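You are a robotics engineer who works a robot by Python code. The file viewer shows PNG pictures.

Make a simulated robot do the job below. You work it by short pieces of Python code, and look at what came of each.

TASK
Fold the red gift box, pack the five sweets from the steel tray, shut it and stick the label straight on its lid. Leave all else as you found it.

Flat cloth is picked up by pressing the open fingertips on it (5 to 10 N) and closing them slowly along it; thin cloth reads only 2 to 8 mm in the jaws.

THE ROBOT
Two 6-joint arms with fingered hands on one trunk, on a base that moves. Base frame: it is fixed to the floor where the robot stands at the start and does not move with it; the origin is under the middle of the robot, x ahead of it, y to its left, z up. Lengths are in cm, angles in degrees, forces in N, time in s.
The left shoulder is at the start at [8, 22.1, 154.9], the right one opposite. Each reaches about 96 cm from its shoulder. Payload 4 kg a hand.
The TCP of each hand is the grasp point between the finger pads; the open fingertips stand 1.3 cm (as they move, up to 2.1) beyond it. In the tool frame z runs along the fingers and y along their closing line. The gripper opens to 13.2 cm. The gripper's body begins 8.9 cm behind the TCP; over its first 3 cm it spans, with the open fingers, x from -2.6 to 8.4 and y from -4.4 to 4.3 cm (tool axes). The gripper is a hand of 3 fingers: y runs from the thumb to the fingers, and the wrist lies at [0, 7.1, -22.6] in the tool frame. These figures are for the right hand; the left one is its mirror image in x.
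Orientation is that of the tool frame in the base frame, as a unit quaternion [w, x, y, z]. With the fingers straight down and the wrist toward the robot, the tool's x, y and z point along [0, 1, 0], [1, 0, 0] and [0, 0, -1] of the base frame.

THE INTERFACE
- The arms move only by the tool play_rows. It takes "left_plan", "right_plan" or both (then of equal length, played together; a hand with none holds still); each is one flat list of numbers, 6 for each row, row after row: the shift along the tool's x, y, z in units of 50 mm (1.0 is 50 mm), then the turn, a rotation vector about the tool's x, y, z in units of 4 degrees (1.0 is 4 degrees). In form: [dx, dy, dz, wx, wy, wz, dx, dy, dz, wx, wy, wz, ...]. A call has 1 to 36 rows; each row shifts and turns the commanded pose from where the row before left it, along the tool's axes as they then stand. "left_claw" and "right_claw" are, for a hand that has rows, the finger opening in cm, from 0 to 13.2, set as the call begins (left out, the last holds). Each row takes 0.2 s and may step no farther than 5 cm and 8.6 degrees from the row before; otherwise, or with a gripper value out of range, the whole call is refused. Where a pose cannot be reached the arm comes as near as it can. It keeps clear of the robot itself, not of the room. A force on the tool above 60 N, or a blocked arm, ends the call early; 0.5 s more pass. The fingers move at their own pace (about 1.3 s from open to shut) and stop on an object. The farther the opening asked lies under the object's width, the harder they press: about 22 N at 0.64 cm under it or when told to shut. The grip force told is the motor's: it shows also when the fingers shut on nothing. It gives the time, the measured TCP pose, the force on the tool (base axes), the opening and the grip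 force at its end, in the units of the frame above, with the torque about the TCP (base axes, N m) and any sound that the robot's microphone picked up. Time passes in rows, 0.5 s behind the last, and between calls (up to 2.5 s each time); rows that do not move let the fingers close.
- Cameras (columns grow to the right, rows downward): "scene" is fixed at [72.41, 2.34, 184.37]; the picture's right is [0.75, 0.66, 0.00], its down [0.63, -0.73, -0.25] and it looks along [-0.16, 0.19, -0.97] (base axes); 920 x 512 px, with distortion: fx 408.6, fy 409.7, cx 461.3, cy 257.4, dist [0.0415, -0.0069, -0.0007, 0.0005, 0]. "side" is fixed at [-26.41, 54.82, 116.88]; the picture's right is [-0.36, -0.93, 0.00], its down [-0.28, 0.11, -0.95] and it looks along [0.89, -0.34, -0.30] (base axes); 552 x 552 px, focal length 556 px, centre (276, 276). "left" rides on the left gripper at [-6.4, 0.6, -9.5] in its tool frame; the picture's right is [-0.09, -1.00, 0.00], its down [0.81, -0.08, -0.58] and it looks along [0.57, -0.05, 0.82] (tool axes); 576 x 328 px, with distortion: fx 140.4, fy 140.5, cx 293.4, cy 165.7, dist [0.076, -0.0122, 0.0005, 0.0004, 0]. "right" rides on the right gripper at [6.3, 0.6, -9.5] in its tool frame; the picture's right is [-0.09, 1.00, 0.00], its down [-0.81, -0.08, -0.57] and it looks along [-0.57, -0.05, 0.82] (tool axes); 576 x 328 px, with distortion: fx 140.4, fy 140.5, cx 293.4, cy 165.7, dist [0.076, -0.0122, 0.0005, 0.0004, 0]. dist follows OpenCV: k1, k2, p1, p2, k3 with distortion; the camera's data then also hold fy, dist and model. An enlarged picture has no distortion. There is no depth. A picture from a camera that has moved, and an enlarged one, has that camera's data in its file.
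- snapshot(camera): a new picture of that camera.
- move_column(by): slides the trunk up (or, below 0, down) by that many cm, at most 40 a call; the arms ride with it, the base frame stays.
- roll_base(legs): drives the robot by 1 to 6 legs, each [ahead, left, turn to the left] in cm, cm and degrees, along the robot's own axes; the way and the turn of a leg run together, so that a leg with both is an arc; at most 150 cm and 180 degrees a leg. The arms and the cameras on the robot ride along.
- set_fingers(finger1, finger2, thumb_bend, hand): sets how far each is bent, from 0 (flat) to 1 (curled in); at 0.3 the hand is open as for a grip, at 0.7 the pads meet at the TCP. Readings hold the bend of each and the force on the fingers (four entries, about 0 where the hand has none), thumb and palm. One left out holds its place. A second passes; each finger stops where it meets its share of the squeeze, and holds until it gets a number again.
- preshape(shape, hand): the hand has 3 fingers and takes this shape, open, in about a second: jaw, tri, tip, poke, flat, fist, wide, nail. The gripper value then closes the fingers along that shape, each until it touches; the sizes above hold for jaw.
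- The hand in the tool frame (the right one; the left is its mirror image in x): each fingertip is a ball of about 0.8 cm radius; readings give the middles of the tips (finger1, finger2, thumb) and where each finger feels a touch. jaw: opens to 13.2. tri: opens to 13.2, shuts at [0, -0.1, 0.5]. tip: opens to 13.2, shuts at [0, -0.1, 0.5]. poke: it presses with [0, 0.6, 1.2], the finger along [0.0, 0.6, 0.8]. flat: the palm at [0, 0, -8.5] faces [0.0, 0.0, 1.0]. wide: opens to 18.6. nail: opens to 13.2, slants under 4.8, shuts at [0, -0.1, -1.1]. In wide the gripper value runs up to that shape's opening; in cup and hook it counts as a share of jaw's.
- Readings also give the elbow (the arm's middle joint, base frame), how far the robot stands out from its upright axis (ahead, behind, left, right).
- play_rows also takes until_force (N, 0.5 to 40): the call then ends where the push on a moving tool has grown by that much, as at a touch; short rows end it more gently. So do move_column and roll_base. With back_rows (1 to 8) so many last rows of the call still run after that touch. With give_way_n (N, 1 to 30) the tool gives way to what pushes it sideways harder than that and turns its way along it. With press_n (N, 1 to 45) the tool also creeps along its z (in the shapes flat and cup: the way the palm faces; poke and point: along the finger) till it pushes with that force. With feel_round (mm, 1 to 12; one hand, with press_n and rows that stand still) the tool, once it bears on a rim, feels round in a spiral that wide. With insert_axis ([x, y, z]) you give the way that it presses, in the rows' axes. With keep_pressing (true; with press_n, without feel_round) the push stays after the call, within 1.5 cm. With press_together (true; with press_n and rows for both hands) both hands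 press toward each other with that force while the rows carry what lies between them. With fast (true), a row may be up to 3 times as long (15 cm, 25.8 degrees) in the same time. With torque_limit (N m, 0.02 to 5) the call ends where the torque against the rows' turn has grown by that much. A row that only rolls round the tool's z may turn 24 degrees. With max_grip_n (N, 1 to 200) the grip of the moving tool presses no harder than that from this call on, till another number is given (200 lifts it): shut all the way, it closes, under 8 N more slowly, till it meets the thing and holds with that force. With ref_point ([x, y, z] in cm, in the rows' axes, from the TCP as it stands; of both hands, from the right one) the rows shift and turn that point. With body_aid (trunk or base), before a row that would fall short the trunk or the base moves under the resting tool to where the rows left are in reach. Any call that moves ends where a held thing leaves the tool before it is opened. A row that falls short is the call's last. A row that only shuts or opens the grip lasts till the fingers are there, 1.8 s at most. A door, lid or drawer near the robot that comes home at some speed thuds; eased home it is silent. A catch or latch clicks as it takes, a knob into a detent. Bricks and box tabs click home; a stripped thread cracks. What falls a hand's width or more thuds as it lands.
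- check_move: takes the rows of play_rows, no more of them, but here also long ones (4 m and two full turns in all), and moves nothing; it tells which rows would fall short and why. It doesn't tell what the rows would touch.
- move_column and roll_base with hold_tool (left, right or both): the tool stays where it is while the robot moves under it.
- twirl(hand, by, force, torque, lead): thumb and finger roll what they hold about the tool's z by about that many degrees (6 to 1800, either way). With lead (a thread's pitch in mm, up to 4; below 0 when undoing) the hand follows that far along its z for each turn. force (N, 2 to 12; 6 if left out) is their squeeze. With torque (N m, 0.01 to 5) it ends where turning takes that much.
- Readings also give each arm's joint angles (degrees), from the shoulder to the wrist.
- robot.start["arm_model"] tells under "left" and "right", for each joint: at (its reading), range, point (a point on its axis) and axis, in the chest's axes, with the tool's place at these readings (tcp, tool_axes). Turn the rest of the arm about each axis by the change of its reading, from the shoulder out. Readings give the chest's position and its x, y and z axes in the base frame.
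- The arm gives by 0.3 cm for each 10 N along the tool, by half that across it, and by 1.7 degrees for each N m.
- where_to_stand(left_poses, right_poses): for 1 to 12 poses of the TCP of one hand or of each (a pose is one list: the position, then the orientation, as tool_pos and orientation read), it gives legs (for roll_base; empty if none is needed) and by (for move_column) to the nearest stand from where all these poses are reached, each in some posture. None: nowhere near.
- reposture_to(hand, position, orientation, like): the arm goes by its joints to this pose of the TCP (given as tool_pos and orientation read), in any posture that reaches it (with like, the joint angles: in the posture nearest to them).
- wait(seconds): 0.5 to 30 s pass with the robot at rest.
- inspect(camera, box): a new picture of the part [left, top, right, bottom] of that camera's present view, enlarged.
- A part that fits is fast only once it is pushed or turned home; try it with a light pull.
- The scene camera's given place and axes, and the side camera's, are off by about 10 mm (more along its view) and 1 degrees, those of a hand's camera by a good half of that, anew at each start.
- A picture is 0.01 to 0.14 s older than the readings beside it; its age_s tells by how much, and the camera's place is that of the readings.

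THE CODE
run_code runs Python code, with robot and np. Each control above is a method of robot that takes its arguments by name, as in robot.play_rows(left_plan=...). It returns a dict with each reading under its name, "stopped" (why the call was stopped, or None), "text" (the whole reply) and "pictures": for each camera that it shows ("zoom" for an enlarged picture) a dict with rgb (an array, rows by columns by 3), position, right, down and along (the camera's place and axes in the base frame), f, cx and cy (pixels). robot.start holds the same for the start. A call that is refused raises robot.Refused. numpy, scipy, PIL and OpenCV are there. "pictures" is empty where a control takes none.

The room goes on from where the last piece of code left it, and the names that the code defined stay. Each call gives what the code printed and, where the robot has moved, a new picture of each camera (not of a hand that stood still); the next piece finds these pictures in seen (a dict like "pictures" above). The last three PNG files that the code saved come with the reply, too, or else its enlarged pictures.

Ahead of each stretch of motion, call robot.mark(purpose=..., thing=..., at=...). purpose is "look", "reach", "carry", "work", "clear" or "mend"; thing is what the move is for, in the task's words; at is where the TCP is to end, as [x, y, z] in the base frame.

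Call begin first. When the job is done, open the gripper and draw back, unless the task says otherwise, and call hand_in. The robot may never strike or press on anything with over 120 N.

Request:
begin()

```text
The code runs in /workdir/runs/start0.
time_s: 0.0
left_tool_pos: [60.87, 22.41, 91.69]
left_orientation: [0.0, 0.707, 0.707, -0.001]
left_force: [0.1, 0.0, -0.4]
left_wrist_torque: [0.0, 0.0, -0.02]
left_opening: 13.17
left_finger_force: 0.1
left_shape: jaw
left_bend: [0.3, 0.3, 0.3]
left_finger forces: [0.0, 0.1, 0.1, 0.0, 0.0, 0.0]
left_fingertips: [[-1.19, 7.34, 0.49], [1.21, 7.39, 0.51], [-0.03, -7.55, 0.42]]
left_joint angles: [0.3, 46.4, 0.0, 19.8, -0.2, -106.1, -0.3]
left_elbow: [37.86, 22.66, 131.67]
right_tool_pos: [62.9, -28.81, 97.01]
right_orientation: [0.0, 0.707, 0.707, -0.001]
right_force: [-0.2, 1.0, 0.4]
right_wrist_torque: [0.0, 0.0, -0.01]
right_opening: 13.19
right_finger_force: 0.1
right_shape: jaw
right_bend: [0.3, 0.3, 0.3]
right_finger forces: [0.0, 0.0, 0.0, 0.1, 0.1, 0.0]
right_fingertips: [[1.21, 7.39, 0.55], [-1.21, 7.42, 0.52], [-0.02, -7.47, 0.4]]
right_joint angles: [6.2, 46.0, 0.0, 30.4, -4.4, -116.1, -6.7]
right_elbow: [37.08, -25.29, 131.55]
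trunk travel left (down, up): [-80.1, 3.9]
robot x, y, heading: [0.33, -0.1, -0.1]
stands out: [75.9, 29.0, 29.3, 33.1]
chest position: [0.52, -0.08, 154.87]
chest axes: [[1.0, 0.0, -0.0038], [0.0, 1.0, 0.0002], [0.0038, -0.0002, 1.0]]
at 0 s; pictures: scene, right, left, side
```

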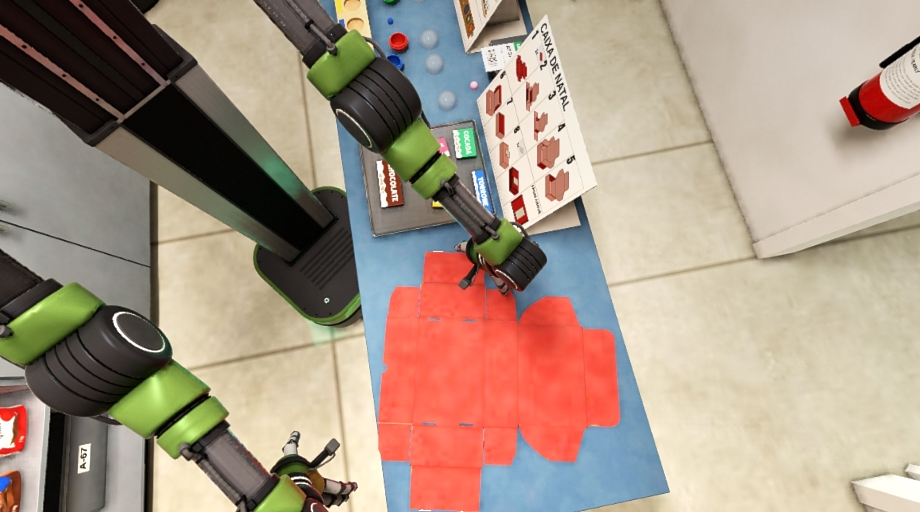

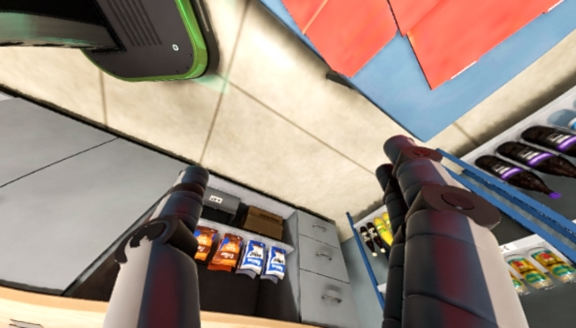

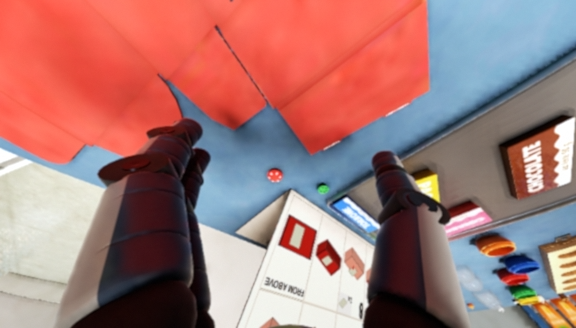

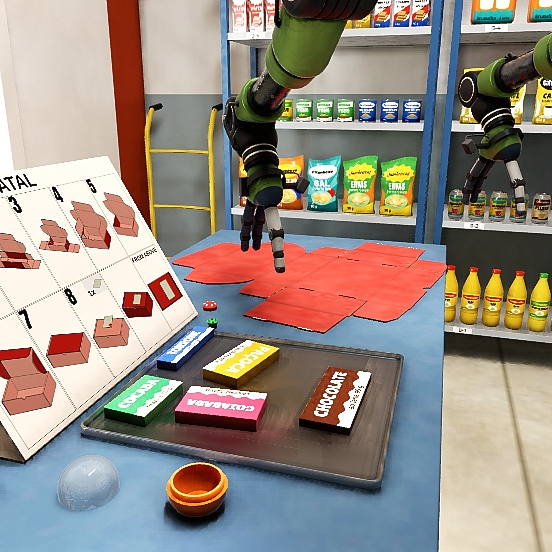

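```python
import numpy as np, cv2
from PIL import Image
S=robot.start
print(S.keys())
for k,v in S['pictures'].items():
    print(k,{a:(b if a!='rgb' else b.shape) for a,b in v.items()})
print(S['arm_model'])
r=robot.inspect(camera='scene',box=[460,0,620,240])
Image.fromarray(r['pictures']['zoom']['rgb']).save('a.png')
print({a:(b if a!='rgb' else b.shape) for a,b in r['pictures']['zoom'].items()})
r=robot.inspect(camera='side',box=[0,140,220,480])
Image.fromarray(r['pictures']['zoom']['rgb']).save('b.png')
r=robot.inspect(camera='scene',box=[360,230,680,512])
Image.fromarray(r['pictures']['zoom']['rgb']).save('c.png')
```

```text
dict_keys(['stopped', 'text', 'time_s', 'left_tool_pos', 'left_orientation', 'left_force', 'left_wrist_torque', 'left_opening', 'left_finger_force', 'left_shape', 'left_bend', 'left_finger forces', 'left_fingertips', 'left_joint angles', 'left_elbow', 'right_tool_pos', 'right_orientation', 'right_force', 'right_wrist_torque', 'right_opening', 'right_finger_force', 'right_shape', 'right_bend', 'right_finger forces', 'right_fingertips', 'right_joint angles', 'right_elbow', 'trunk travel left (down, up)', 'robot x, y, heading', 'stands out', 'chest position', 'chest axes', 'pictures', 'arm_model'])
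scene {'position': array([ 72.41,   2.34, 184.37]), 'right': array([0.7548, 0.6559, 0.    ]), 'down': array([ 0.6349, -0.7307, -0.2512]), 'along': array([-0.1647,  0.1896, -0.9679]), 'f': 408.6, 'cx': 461.3, 'cy': 257.4, 'fy': 409.7, 'dist': array([ 0.0415, -0.0069, -0.0007,  0.0005,  0.    ]), 'model': 'radial', 'age_s': 0.029, 'rgb': (512, 920, 3)}
right {'position': array([ 63.46, -22.45, 106.35]), 'right': array([ 0.9956, -0.0938, -0.0016]), 'down': array([-0.0757, -0.8139,  0.576 ]), 'along': array([-0.0553, -0.5733, -0.8175]), 'f': 140.4, 'cx': 293.4, 'cy': 165.7, 'fy': 140.5, 'dist': array([ 0.076 , -0.0122,  0.0005,  0.0004,  0.    ]), 'model': 'radial', 'age_s': 0.046, 'rgb': (328, 576, 3)}
left {'position': array([ 61.5,  15.9, 101.2]), 'right': array([-9.957e-01, -9.310e-02,  8.000e-04]), 'down': array([-0.0757,  0.814 ,  0.576 ]), 'along': array([-0.0543,  0.5734, -0.8175]), 'f': 140.4, 'cx': 293.4, 'cy': 165.7, 'fy': 140.5, 'dist': array([ 0.076 , -0.0122,  0.0005,  0.0004,  0.    ]), 'model': 'radial', 'age_s': 0.032, 'rgb': (328, 576, 3)}
side {'position': array([-26.41,  54.82, 116.88]), 'right': array([-0.3602, -0.9329,  0.    ]), 'down': array([-0.2808,  0.1084, -0.9536]), 'along': array([ 0.8896, -0.3435, -0.301 ]), 'f': 555.6, 'cx': 276.0, 'cy': 276.0, 'age_s': 0.05, 'rgb': (552, 552, 3)}
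{'left': {'at': [0.34, 46.38, 0.0, 19.82, -0.23, -106.08, -0.33], 'range': [[-107.0, 107.0], [-66.0, 124.0], [0.0, 0.0], [2.0, 147.0], [-164.0, 164.0], [-115.0, 115.0], [-172.0, 172.0]], 'point': [[7.37, 22.11, 10.4], [7.41, 22.11, 0.04], [15.58, 22.16, -7.69], [37.26, 22.28, -22.97], [45.77, 22.33, -30.83], [67.09, 22.46, -40.13], [62.62, 22.46, -45.52]], 'axis': [[-0.0038, 0.0002, 1.0], [0.006, -1.0, 0.0002], [0.0, 0.0, 0.0], [0.006, -1.0, 0.0002], [-0.9165, -0.0054, 0.4001], [0.0044, -1.0, -0.0034], [0.6382, 0.0002, 0.7699]], 'slides': [False, False, False, False, False, False, False], 'tcp': [60.15, 22.45, -62.74], 'tool_axes': [[0.0, 1.0, -0.0002], [1.0, 0.0, 0.0059], [0.0059, -0.0002, -1.0]]}, 'right': {'at': [6.23, 46.03, 0.0, 30.42, -4.43, -116.07, -6.74], 'range': [[-107.0, 107.0], [-66.0, 124.0], [0.0, 0.0], [2.0, 147.0], [-164.0, 164.0], [-115.0, 115.0], [-172.0, 172.0]], 'point': [[7.37, -22.05, 10.41], [7.41, -22.05, 0.05], [15.49, -22.93, -7.73], [36.95, -25.27, -23.15], [46.66, -26.33, -29.36], [69.16, -28.79, -34.73], [64.69, -28.79, -40.12]], 'axis': [[0.0038, -0.0002, -1.0], [-0.1085, -0.9941, -0.0002], [0.0, 0.0, 0.0], [-0.1085, -0.9941, -0.0002], [0.9673, -0.1055, -0.2307], [-0.0905, -0.9931, 0.075], [-0.638, 0.0, -0.77]], 'slides': [False, False, False, False, False, False, False], 'tcp': [62.23, -28.79, -57.33], 'tool_axes': [[0.0001, 1.0, -0.0001], [1.0, -0.0001, 0.0062], [0.0062, -0.0001, -1.0]]}}
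{'position': array([ 72.41,   2.34, 184.37]), 'right': array([0.7548, 0.6559, 0.    ]), 'down': array([ 0.6349, -0.7307, -0.2512]), 'along': array([-0.1647,  0.1896, -0.9679]), 'f': 887.0, 'cx': 290.2, 'cy': 548.3, 'age_s': 0.029, 'rgb': (511, 920, 3)}
at 0 s; pictures: a.png, b.png, c.png
```

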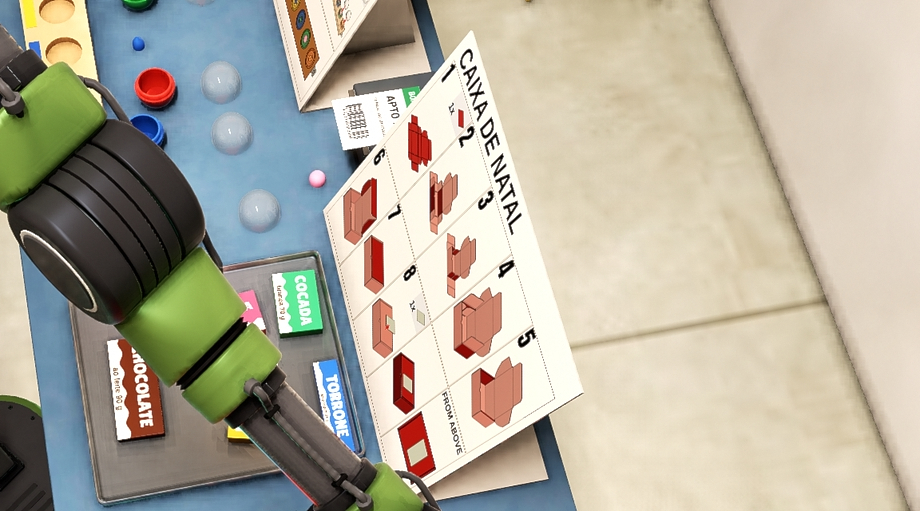

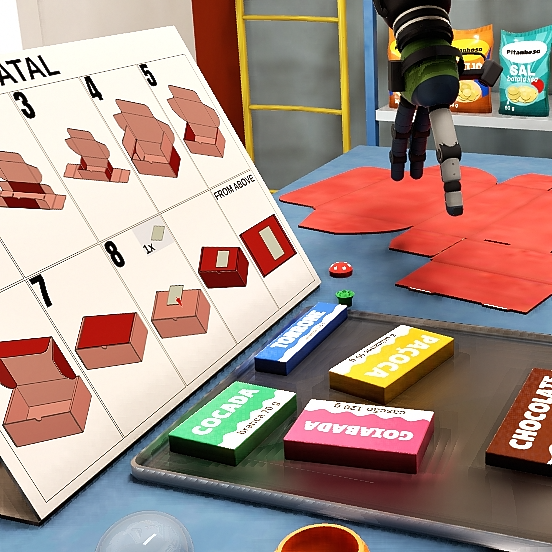

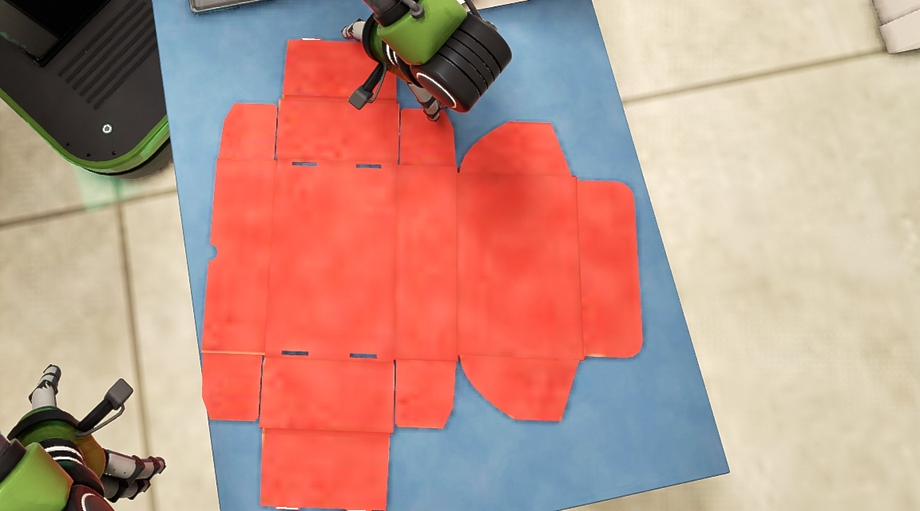

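```python
def zoom(cam,box,name=None,rot=0):
    r=robot.inspect(camera=cam,box=list(map(int,box)))
    z=r['pictures']['zoom']
    if name:
        im=Image.fromarray(z['rgb'])
        if rot: im=im.rotate(rot,expand=True)
        im.save(name)
    return z
z=zoom('scene',[470,20,600,130],'a.png',rot=-90+180)
z=zoom('scene',[470,110,600,235],'b.png',rot=90)
z=zoom('side',[0,170,190,360],'c.png')
```

```text
at 0 s; pictures: a.png, b.png, c.png
```

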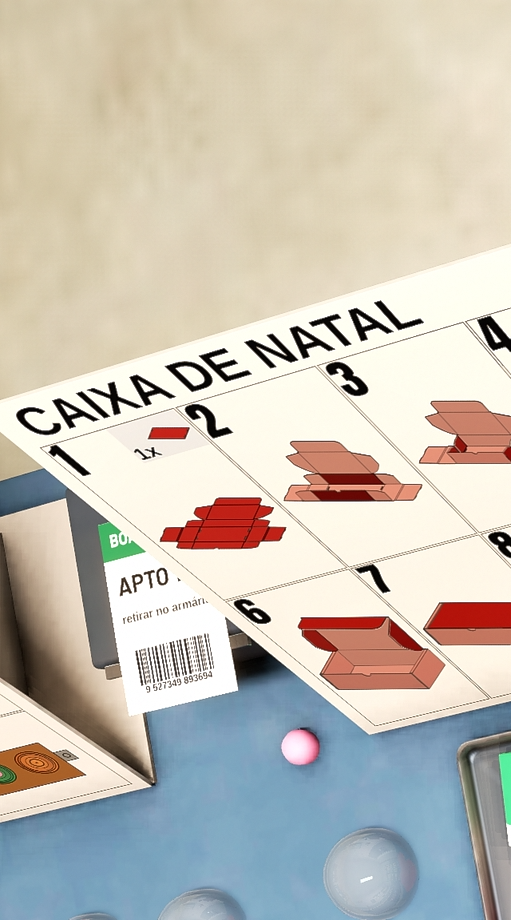

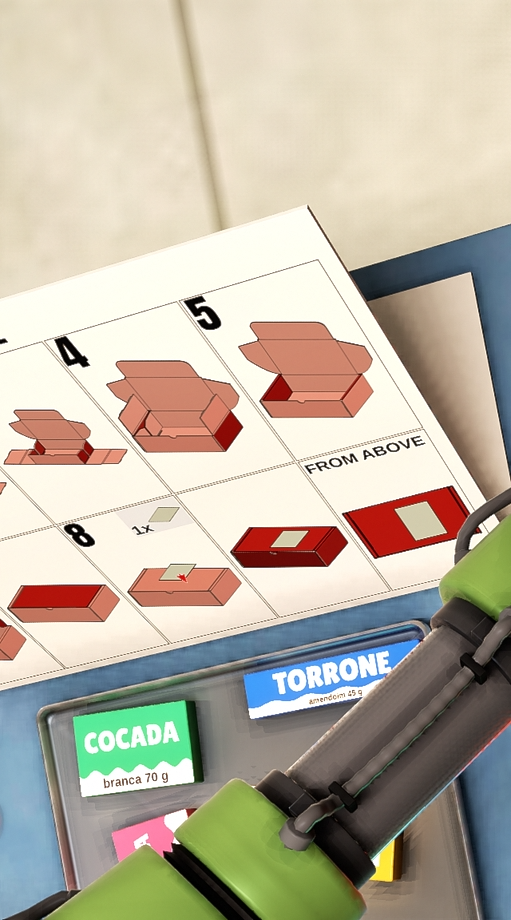

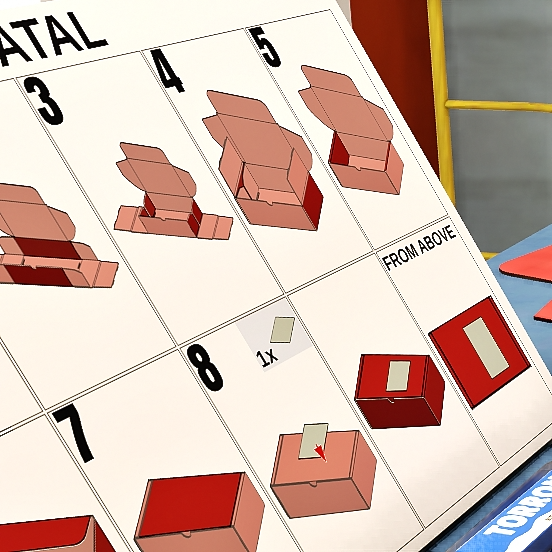

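```python
def ray(cam,u,v):
    if 'dist' in cam and cam.get('dist') is not None:
        K=np.array([[cam['f'],0,cam['cx']],[0,cam.get('fy',cam['f']),cam['cy']],[0,0,1]])
        p=cv2.undistortPointsIter(np.array([[[u,v]]],float),K,np.array(cam['dist']),None,None,(3,100,1e-10))[0,0]
    else:
        p=[(u-cam['cx'])/cam['f'],(v-cam['cy'])/cam.get('fy',cam['f'])]
    d=p[0]*np.array(cam['right'])+p[1]*np.array(cam['down'])+np.array(cam['along'])
    return np.array(cam['position'],float),d/np.linalg.norm(d)
def hit(cam,u,v,z):
    o,d=ray(cam,u,v); return o+d*(z-o[2])/d[2]
def proj(cam,P):
    P=np.atleast_2d(np.array(P,float))-cam['position']
    x=P@cam['right'];y=P@cam['down'];w=P@cam['along']
    x=x/w;y=y/w
    if 'dist' in cam and cam.get('dist') is not None:
        k1,k2,p1,p2,k3=cam['dist'];r2=x*x+y*y;f=1+k1*r2+k2*r2**2+k3*r2**3
        x,y=x*f+2*p1*x*y+p2*(r2+2*x*x),y*f+p1*(r2+2*y*y)+2*p2*x*y
    return np.stack([x*cam['f']+cam['cx'],y*cam.get('fy',cam['f'])+cam['cy']],1)
def tri(obs):
    A=np.zeros((3,3));b=np.zeros(3)
    rs=[ray(*o) for o in obs]
    for o,d in rs:
        M=np.eye(3)-np.outer(d,d);A+=M;b+=M@o
    P=np.linalg.solve(A,b)
    return P,[round(float(np.linalg.norm(np.cross(P-o,d))),2) for o,d in rs]
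C=S['pictures']
z=zoom('scene',[450,10,610,240])
z1=zoom('scene',[490,25,570,110])
z2=zoom('scene',[500,80,590,170])
z3=zoom('scene',[510,140,600,230])
z4=zoom('scene',[470,80,550,165])
for i,zz in enumerate([z1,z2,z3,z4]): print(zz['f'],zz['rgb'].shape)
Image.fromarray(z1['rgb']).rotate(90,expand=True).save('a.png')
Image.fromarray(z2['rgb']).rotate(90,expand=True).save('b.png')
Image.fromarray(z4['rgb']).rotate(90,expand=True).save('c.png')
```

```text
2518.8 (511, 920, 3)
2350.4 (511, 920, 3)
2335.9 (511, 920, 3)
2492.6 (511, 920, 3)
at 0 s; pictures: a.png, b.png, c.png
```

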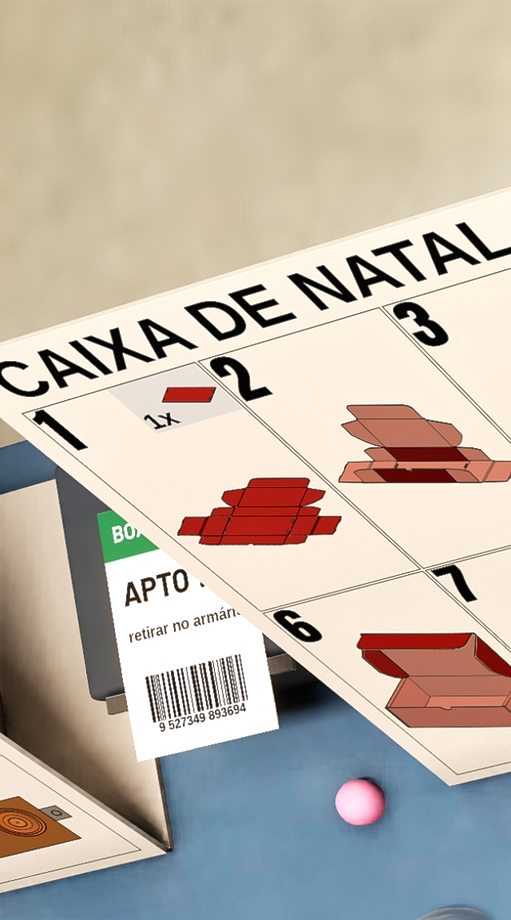

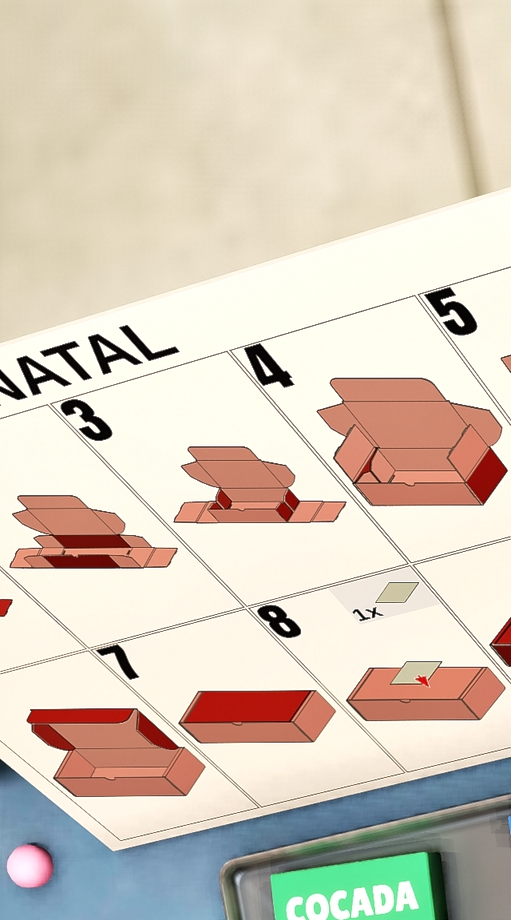

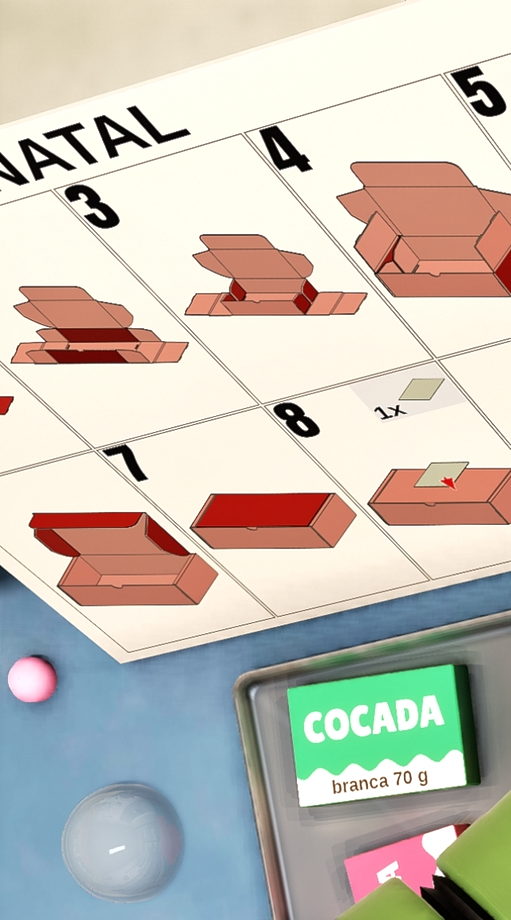

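```python
zs1=zoom('side',[160,200,460,360],'a.png')
zs2=zoom('scene',[370,380,530,512],'b.png')
zs3=zoom('scene',[370,240,530,372],'c.png')
```

```text
at 0 s; pictures: a.png, b.png, c.png
```

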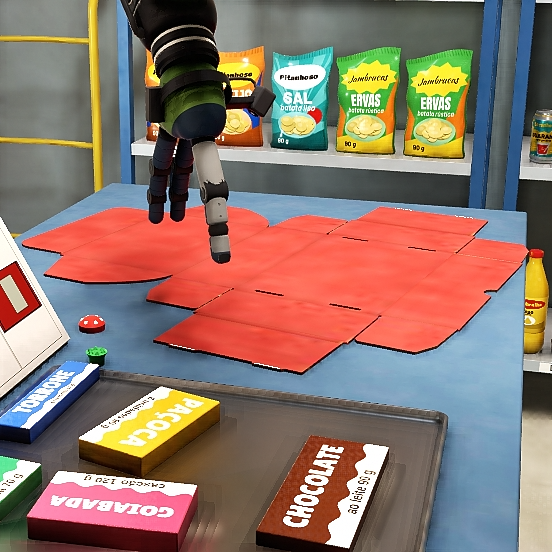

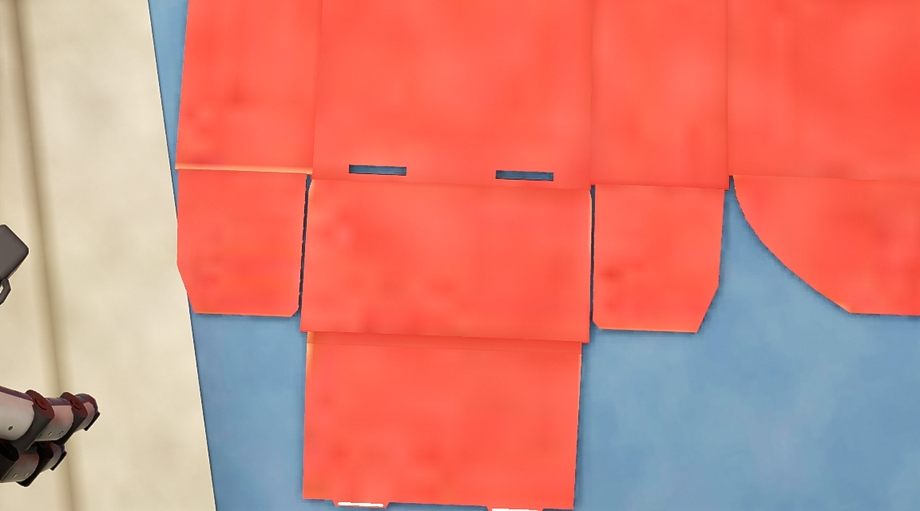

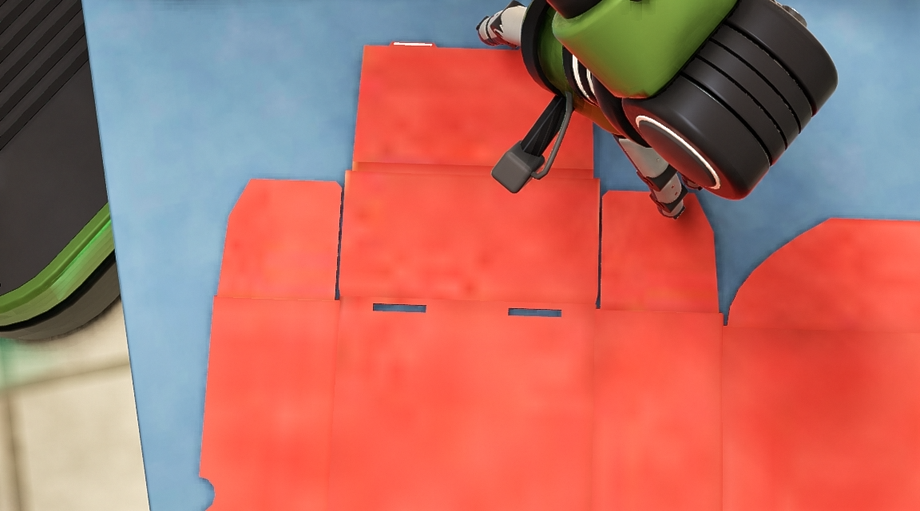

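```python
print(tri([(zs3,363,46),(zs1,302,371),(C['left'],430,90)]))
print(tri([(zs3,363,46),(zs1,302,371)]))
print(tri([(zs3,363,46),(C['left'],430,90)]))
print(tri([(zs1,153,340),(C['left'],309,155)]))
print(tri([(zs3,249,180),(zs1,438,345)]))
print(tri([(zs2,304,497),(zs1,488,221),(C['right'],431,89)]))
print(tri([(zs2,304,497),(zs1,488,221)]))
print(tri([(zs2,304,497),(C['right'],431,89)]))
zl=zoom('left',[140,0,460,200],'a.png')
zr=zoom('right',[260,0,576,180],'b.png')
zs4=zoom('scene',[500,270,680,512],'c.png')
```

```text
(array([46.60405318, 17.62672128, 82.21253637]), [0.47, 0.81, 0.82])
(array([47.04204243, 17.7645431 , 81.70097075]), [0.42, 0.42])
(array([47.51497047, 17.03473295, 84.39520245]), [0.04, 0.04])
(array([58.08010102, 27.73287821, 81.75134626]), [0.49, 0.49])
(array([47.14220075,  5.21388917, 82.28828031]), [0.61, 0.61])
(array([ 83.97254439, -27.89574433,  81.48619594]), [0.38, 0.55, 0.4])
(array([ 84.15066909, -27.87393219,  81.68106544]), [0.41, 0.41])
(array([ 83.98757816, -28.22688229,  80.9269794 ]), [0.22, 0.22])
at 0 s; pictures: a.png, b.png, c.png
```

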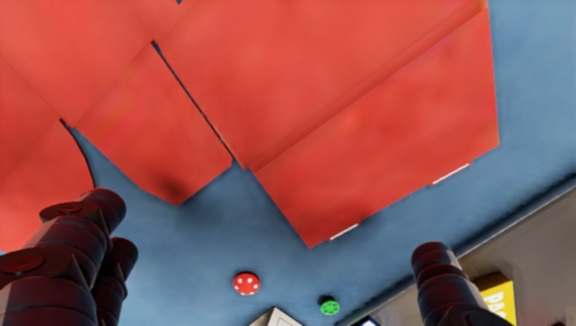

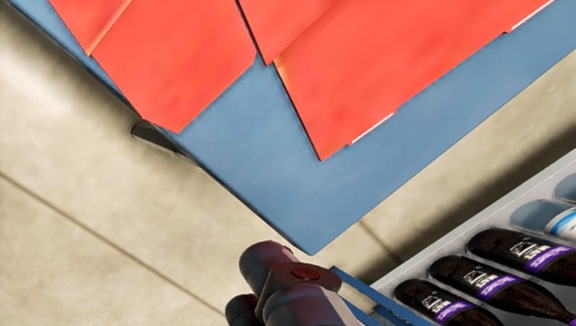

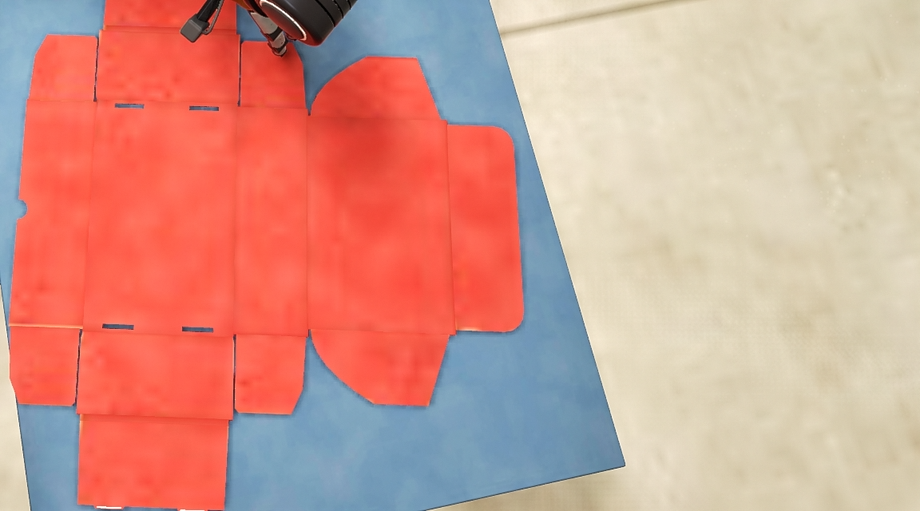

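```python
def ortho(cams,z,x0,x1,y0,y1,s=10,frame=None,grid=5,name=None):
    # picture: right = u (+), up = v(+).  frame=(origin2, ang): u axis at angle ang
    if not isinstance(cams,list): cams=[cams]
    W=int((x1-x0)*s);H=int((y1-y0)*s)
    uu,vv=np.meshgrid(x0+(np.arange(W)+.5)/s,y1-(np.arange(H)+.5)/s)
    if frame is None: o,a=np.zeros(2),0
    else: o,a=np.array(frame[0]),np.radians(frame[1])
    X=o[0]+uu*np.cos(a)-vv*np.sin(a);Y=o[1]+uu*np.sin(a)+vv*np.cos(a)
    P=np.stack([X.ravel(),Y.ravel(),np.full(X.size,z)],1)
    out=np.zeros((H,W,3),np.uint8)
    for cam in cams:
        p=proj(cam,P).astype(np.float32)
        mx=p[:,0].reshape(H,W);my=p[:,1].reshape(H,W)
        im=cv2.remap(cam['rgb'],mx,my,cv2.INTER_CUBIC)
        h,w=cam['rgb'].shape[:2]
        fr=((P-cam['position'])@cam['along']).reshape(H,W)>0
        m=(mx>=0)&(mx<=w-1)&(my>=0)&(my<=h-1)&fr
        out[m]=im[m]
    raw=out.copy()
    if grid:
        ov=out.copy()
        for g in np.arange(np.ceil(x0/grid)*grid,x1,grid):
            c=int((g-x0)*s);cv2.line(ov,(c,0),(c,H),(255,255,255),1)
        for g in np.arange(np.ceil(y0/grid)*grid,y1,grid):
            c=int((y1-g)*s);cv2.line(ov,(0,c),(W,c),(255,255,255),1)
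        out=cv2.addWeighted(ov,0.35,out,0.65,0)
        for g in np.arange(np.ceil(x0/grid)*grid,x1,grid):
            c=int((g-x0)*s);cv2.putText(out,'%g'%g,(c+2,12),0,0.4,(255,255,0),1)
        for g in np.arange(np.ceil(y0/grid)*grid,y1,grid):
            c=int((y1-g)*s);cv2.putText(out,'%g'%g,(2,c-2),0,0.4,(255,255,0),1)
    if name: Image.fromarray(out).save(name)
    return raw
zA=zoom('scene',[300,0,700,256]);zB=zoom('scene',[300,240,700,512])
ortho([C['scene'],zA,zB],81.7,-20,130,-45,105,s=7,grid=10,name='a.png')
for n,p in dict(slot1a=(373,307),slot1b=(426,309),slot2a=(508,311),slot2b=(561,313),c1=(337,300),c2=(599,308)).items(): print(n,hit(zs3,*p,81.7))
for n,p in dict(slot1a=(349,169),slot1b=(406,171),slot2a=(496,175),slot2b=(553,177),c1=(311,176),c2=(593,186)).items(): print(n,hit(zs2,*p,81.7))
```

```text
slot1a [59.02604225  4.94217843 81.7       ]
slot1b [61.67997984  7.07924751 81.7       ]
slot2a [65.73705843 10.43571294 81.7       ]
slot2b [68.38722273 12.56971549 81.7       ]
c1 [56.97866846  3.75585461 81.7       ]
c2 [70.02188374 14.41267849 81.7       ]
slot1a [ 74.1525499 -13.7271611  81.7      ]
slot1b [ 76.77597174 -11.59432386  81.7       ]
slot2a [80.94573829 -8.2643439  81.7       ]
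slot2b [83.56491318 -6.13494204 81.7       ]
c1 [ 72.71596568 -15.48908955  81.7       ]
c2 [85.67284514 -4.96180293 81.7       ]
at 0 s; pictures: a.png
```

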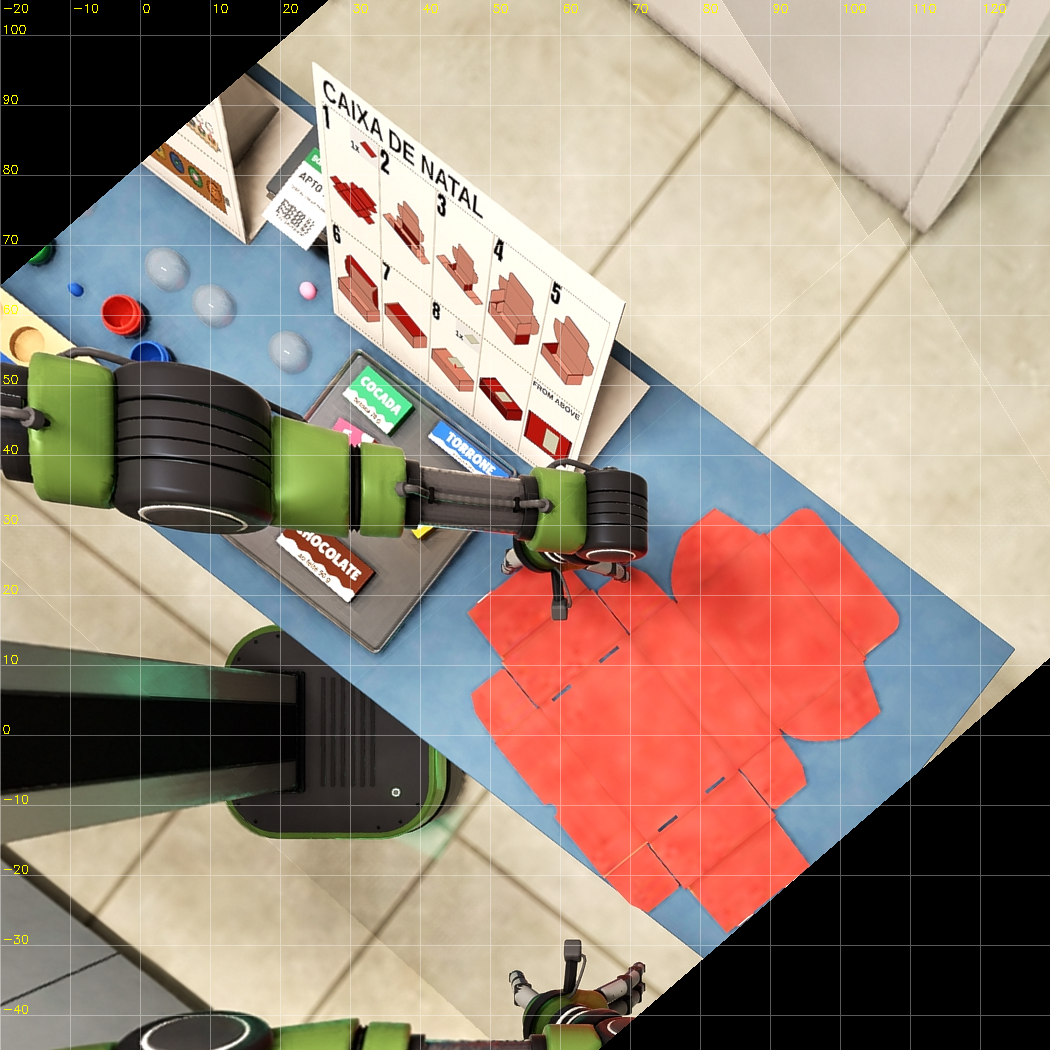

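```python
FR=((71.35,-0.57),-51.0)
zq=[zoom('scene',b) for b in ([370,240,530,372],[370,380,530,512],[370,310,530,440],[500,280,640,400],[500,370,640,490])]
ortho([C['scene'],zB]+zq,81.7,-36,36,-22,46,s=15,frame=FR,grid=2,name='a.png');
ortho([C['scene'],zB]+zq,81.7,-36,36,-22,46,s=15,frame=FR,grid=0,name='b.png');
```

```text
at 0 s; pictures: a.png, b.png
```

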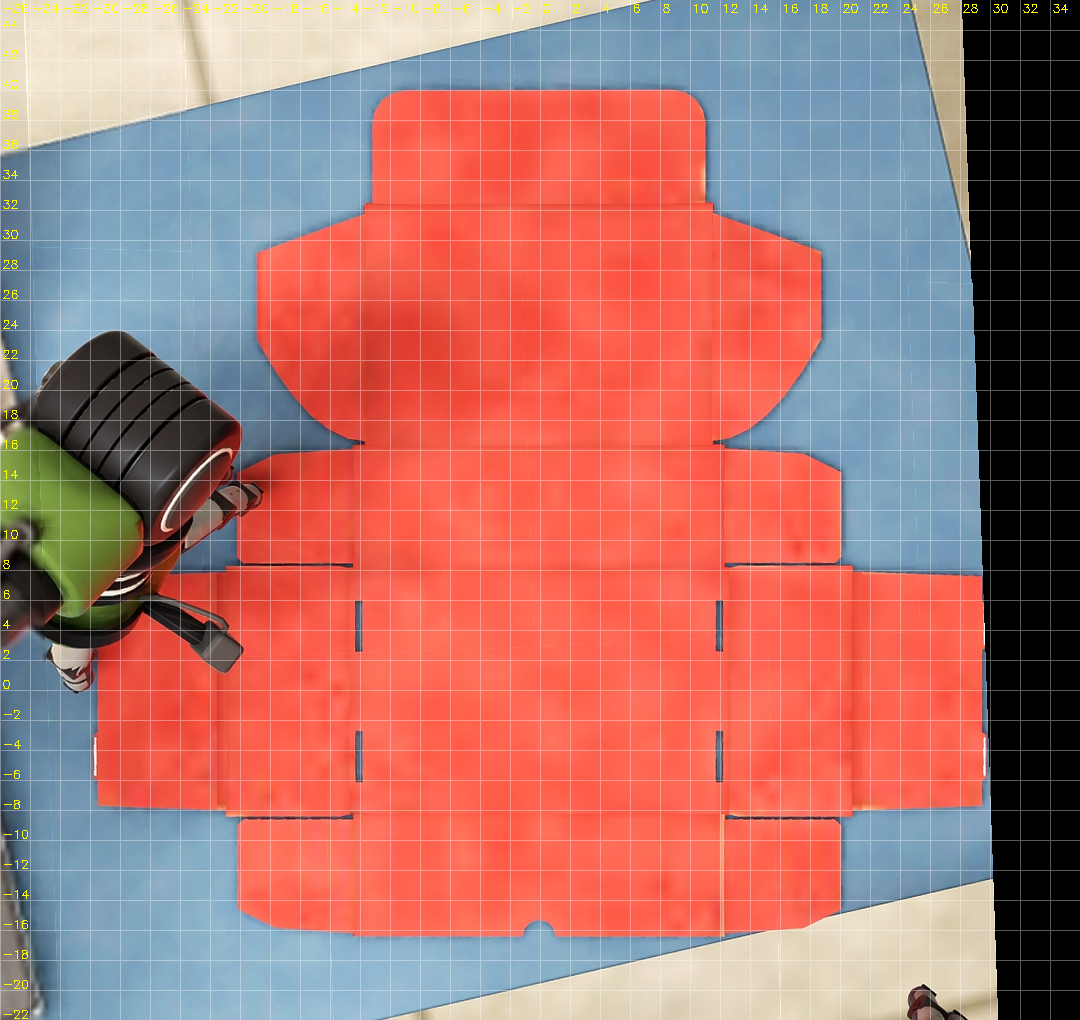

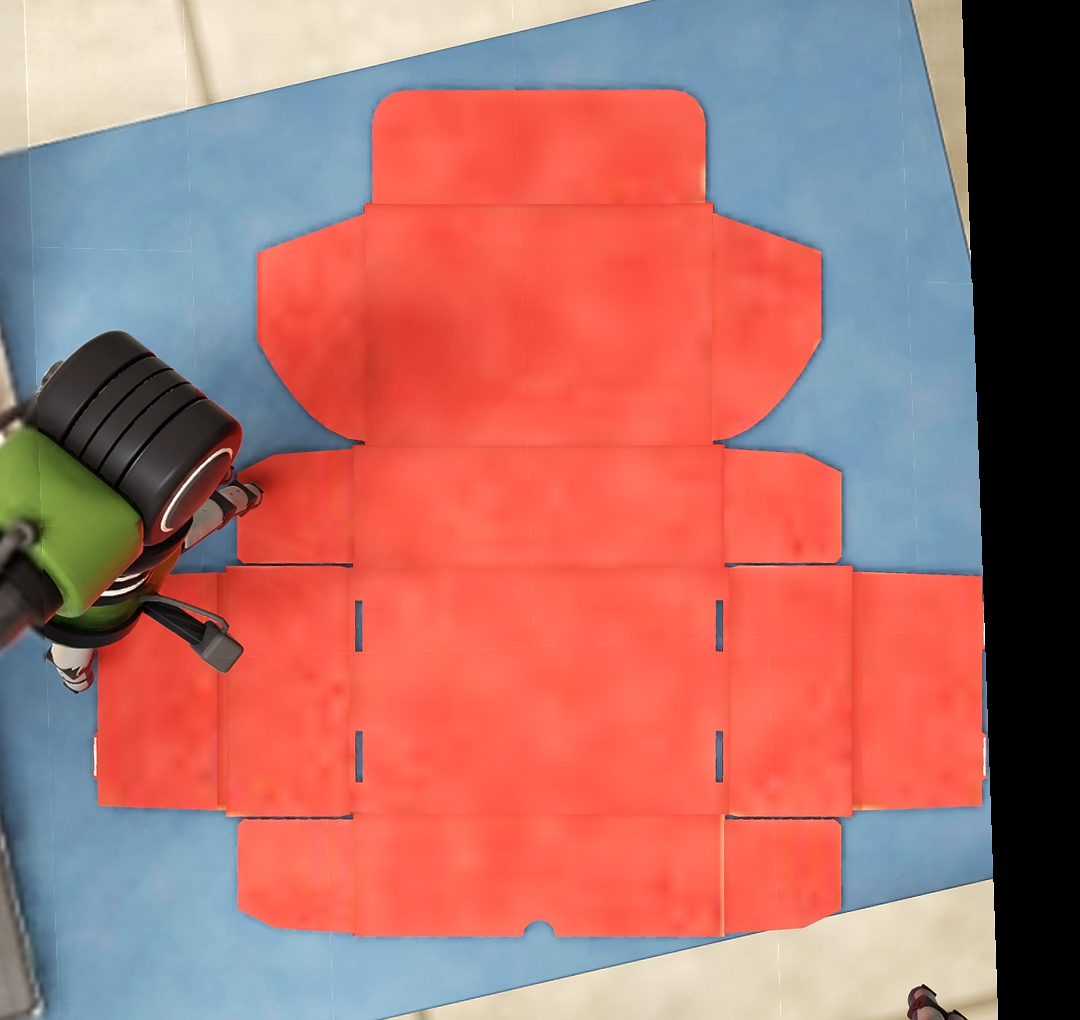

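```python
za=zoom('side',[360,235,455,330],'a.png')
zb=zoom('side',[235,260,345,345],'b.png')
zc=zoom('side',[165,225,270,300],'c.png')
```

```text
at 0 s; pictures: a.png, b.png, c.png
```

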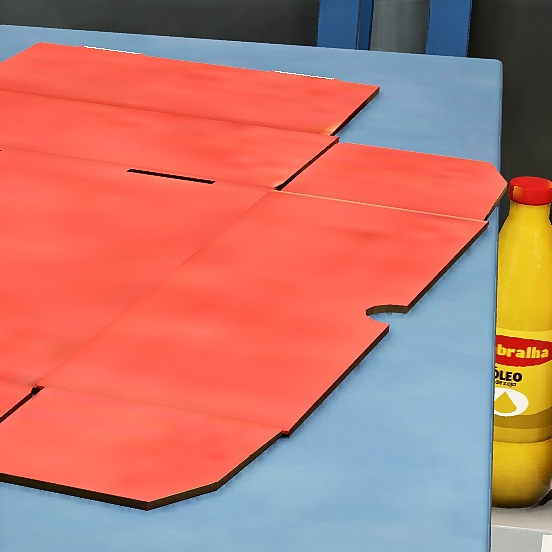

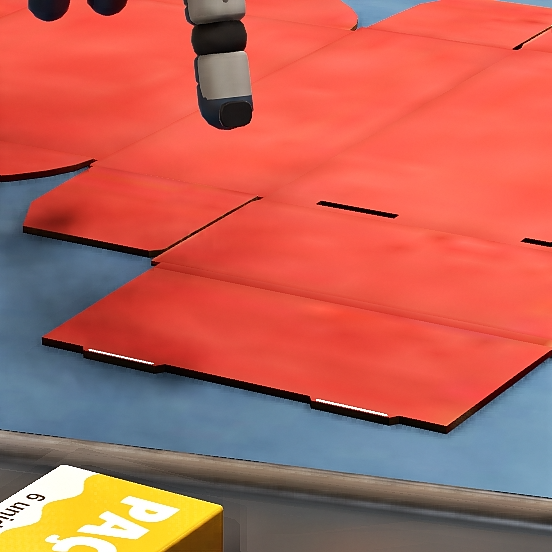

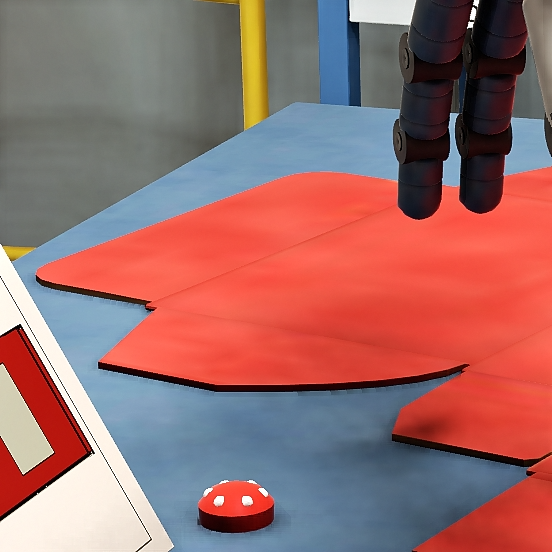

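```python
from scipy.spatial.transform import Rotation as Rot
from scipy.optimize import least_squares
def f2w(u,v,z,fr=None):
    fr=fr or FR;a=np.radians(fr[1]);return np.array([fr[0][0]+u*np.cos(a)-v*np.sin(a),fr[0][1]+u*np.sin(a)+v*np.cos(a),z])
def w2f(P,fr=None):
    fr=fr or FR;a=np.radians(fr[1]);d=np.array(P[:2])-fr[0];return np.array([d[0]*np.cos(a)+d[1]*np.sin(a),-d[0]*np.sin(a)+d[1]*np.cos(a),P[2]])
ortho([C['scene'],zB]+zq,81.7,-32,0,-18,18,s=28,frame=FR,grid=0,name='a.png');
ortho([C['scene'],zB]+zq,81.7,0,32,-18,18,s=28,frame=FR,grid=0,name='b.png');
ortho([C['scene']],0,-80,160,-120,120,s=4,grid=20,name='c.png');
```

```text
at 0 s; pictures: a.png, b.png, c.png
```

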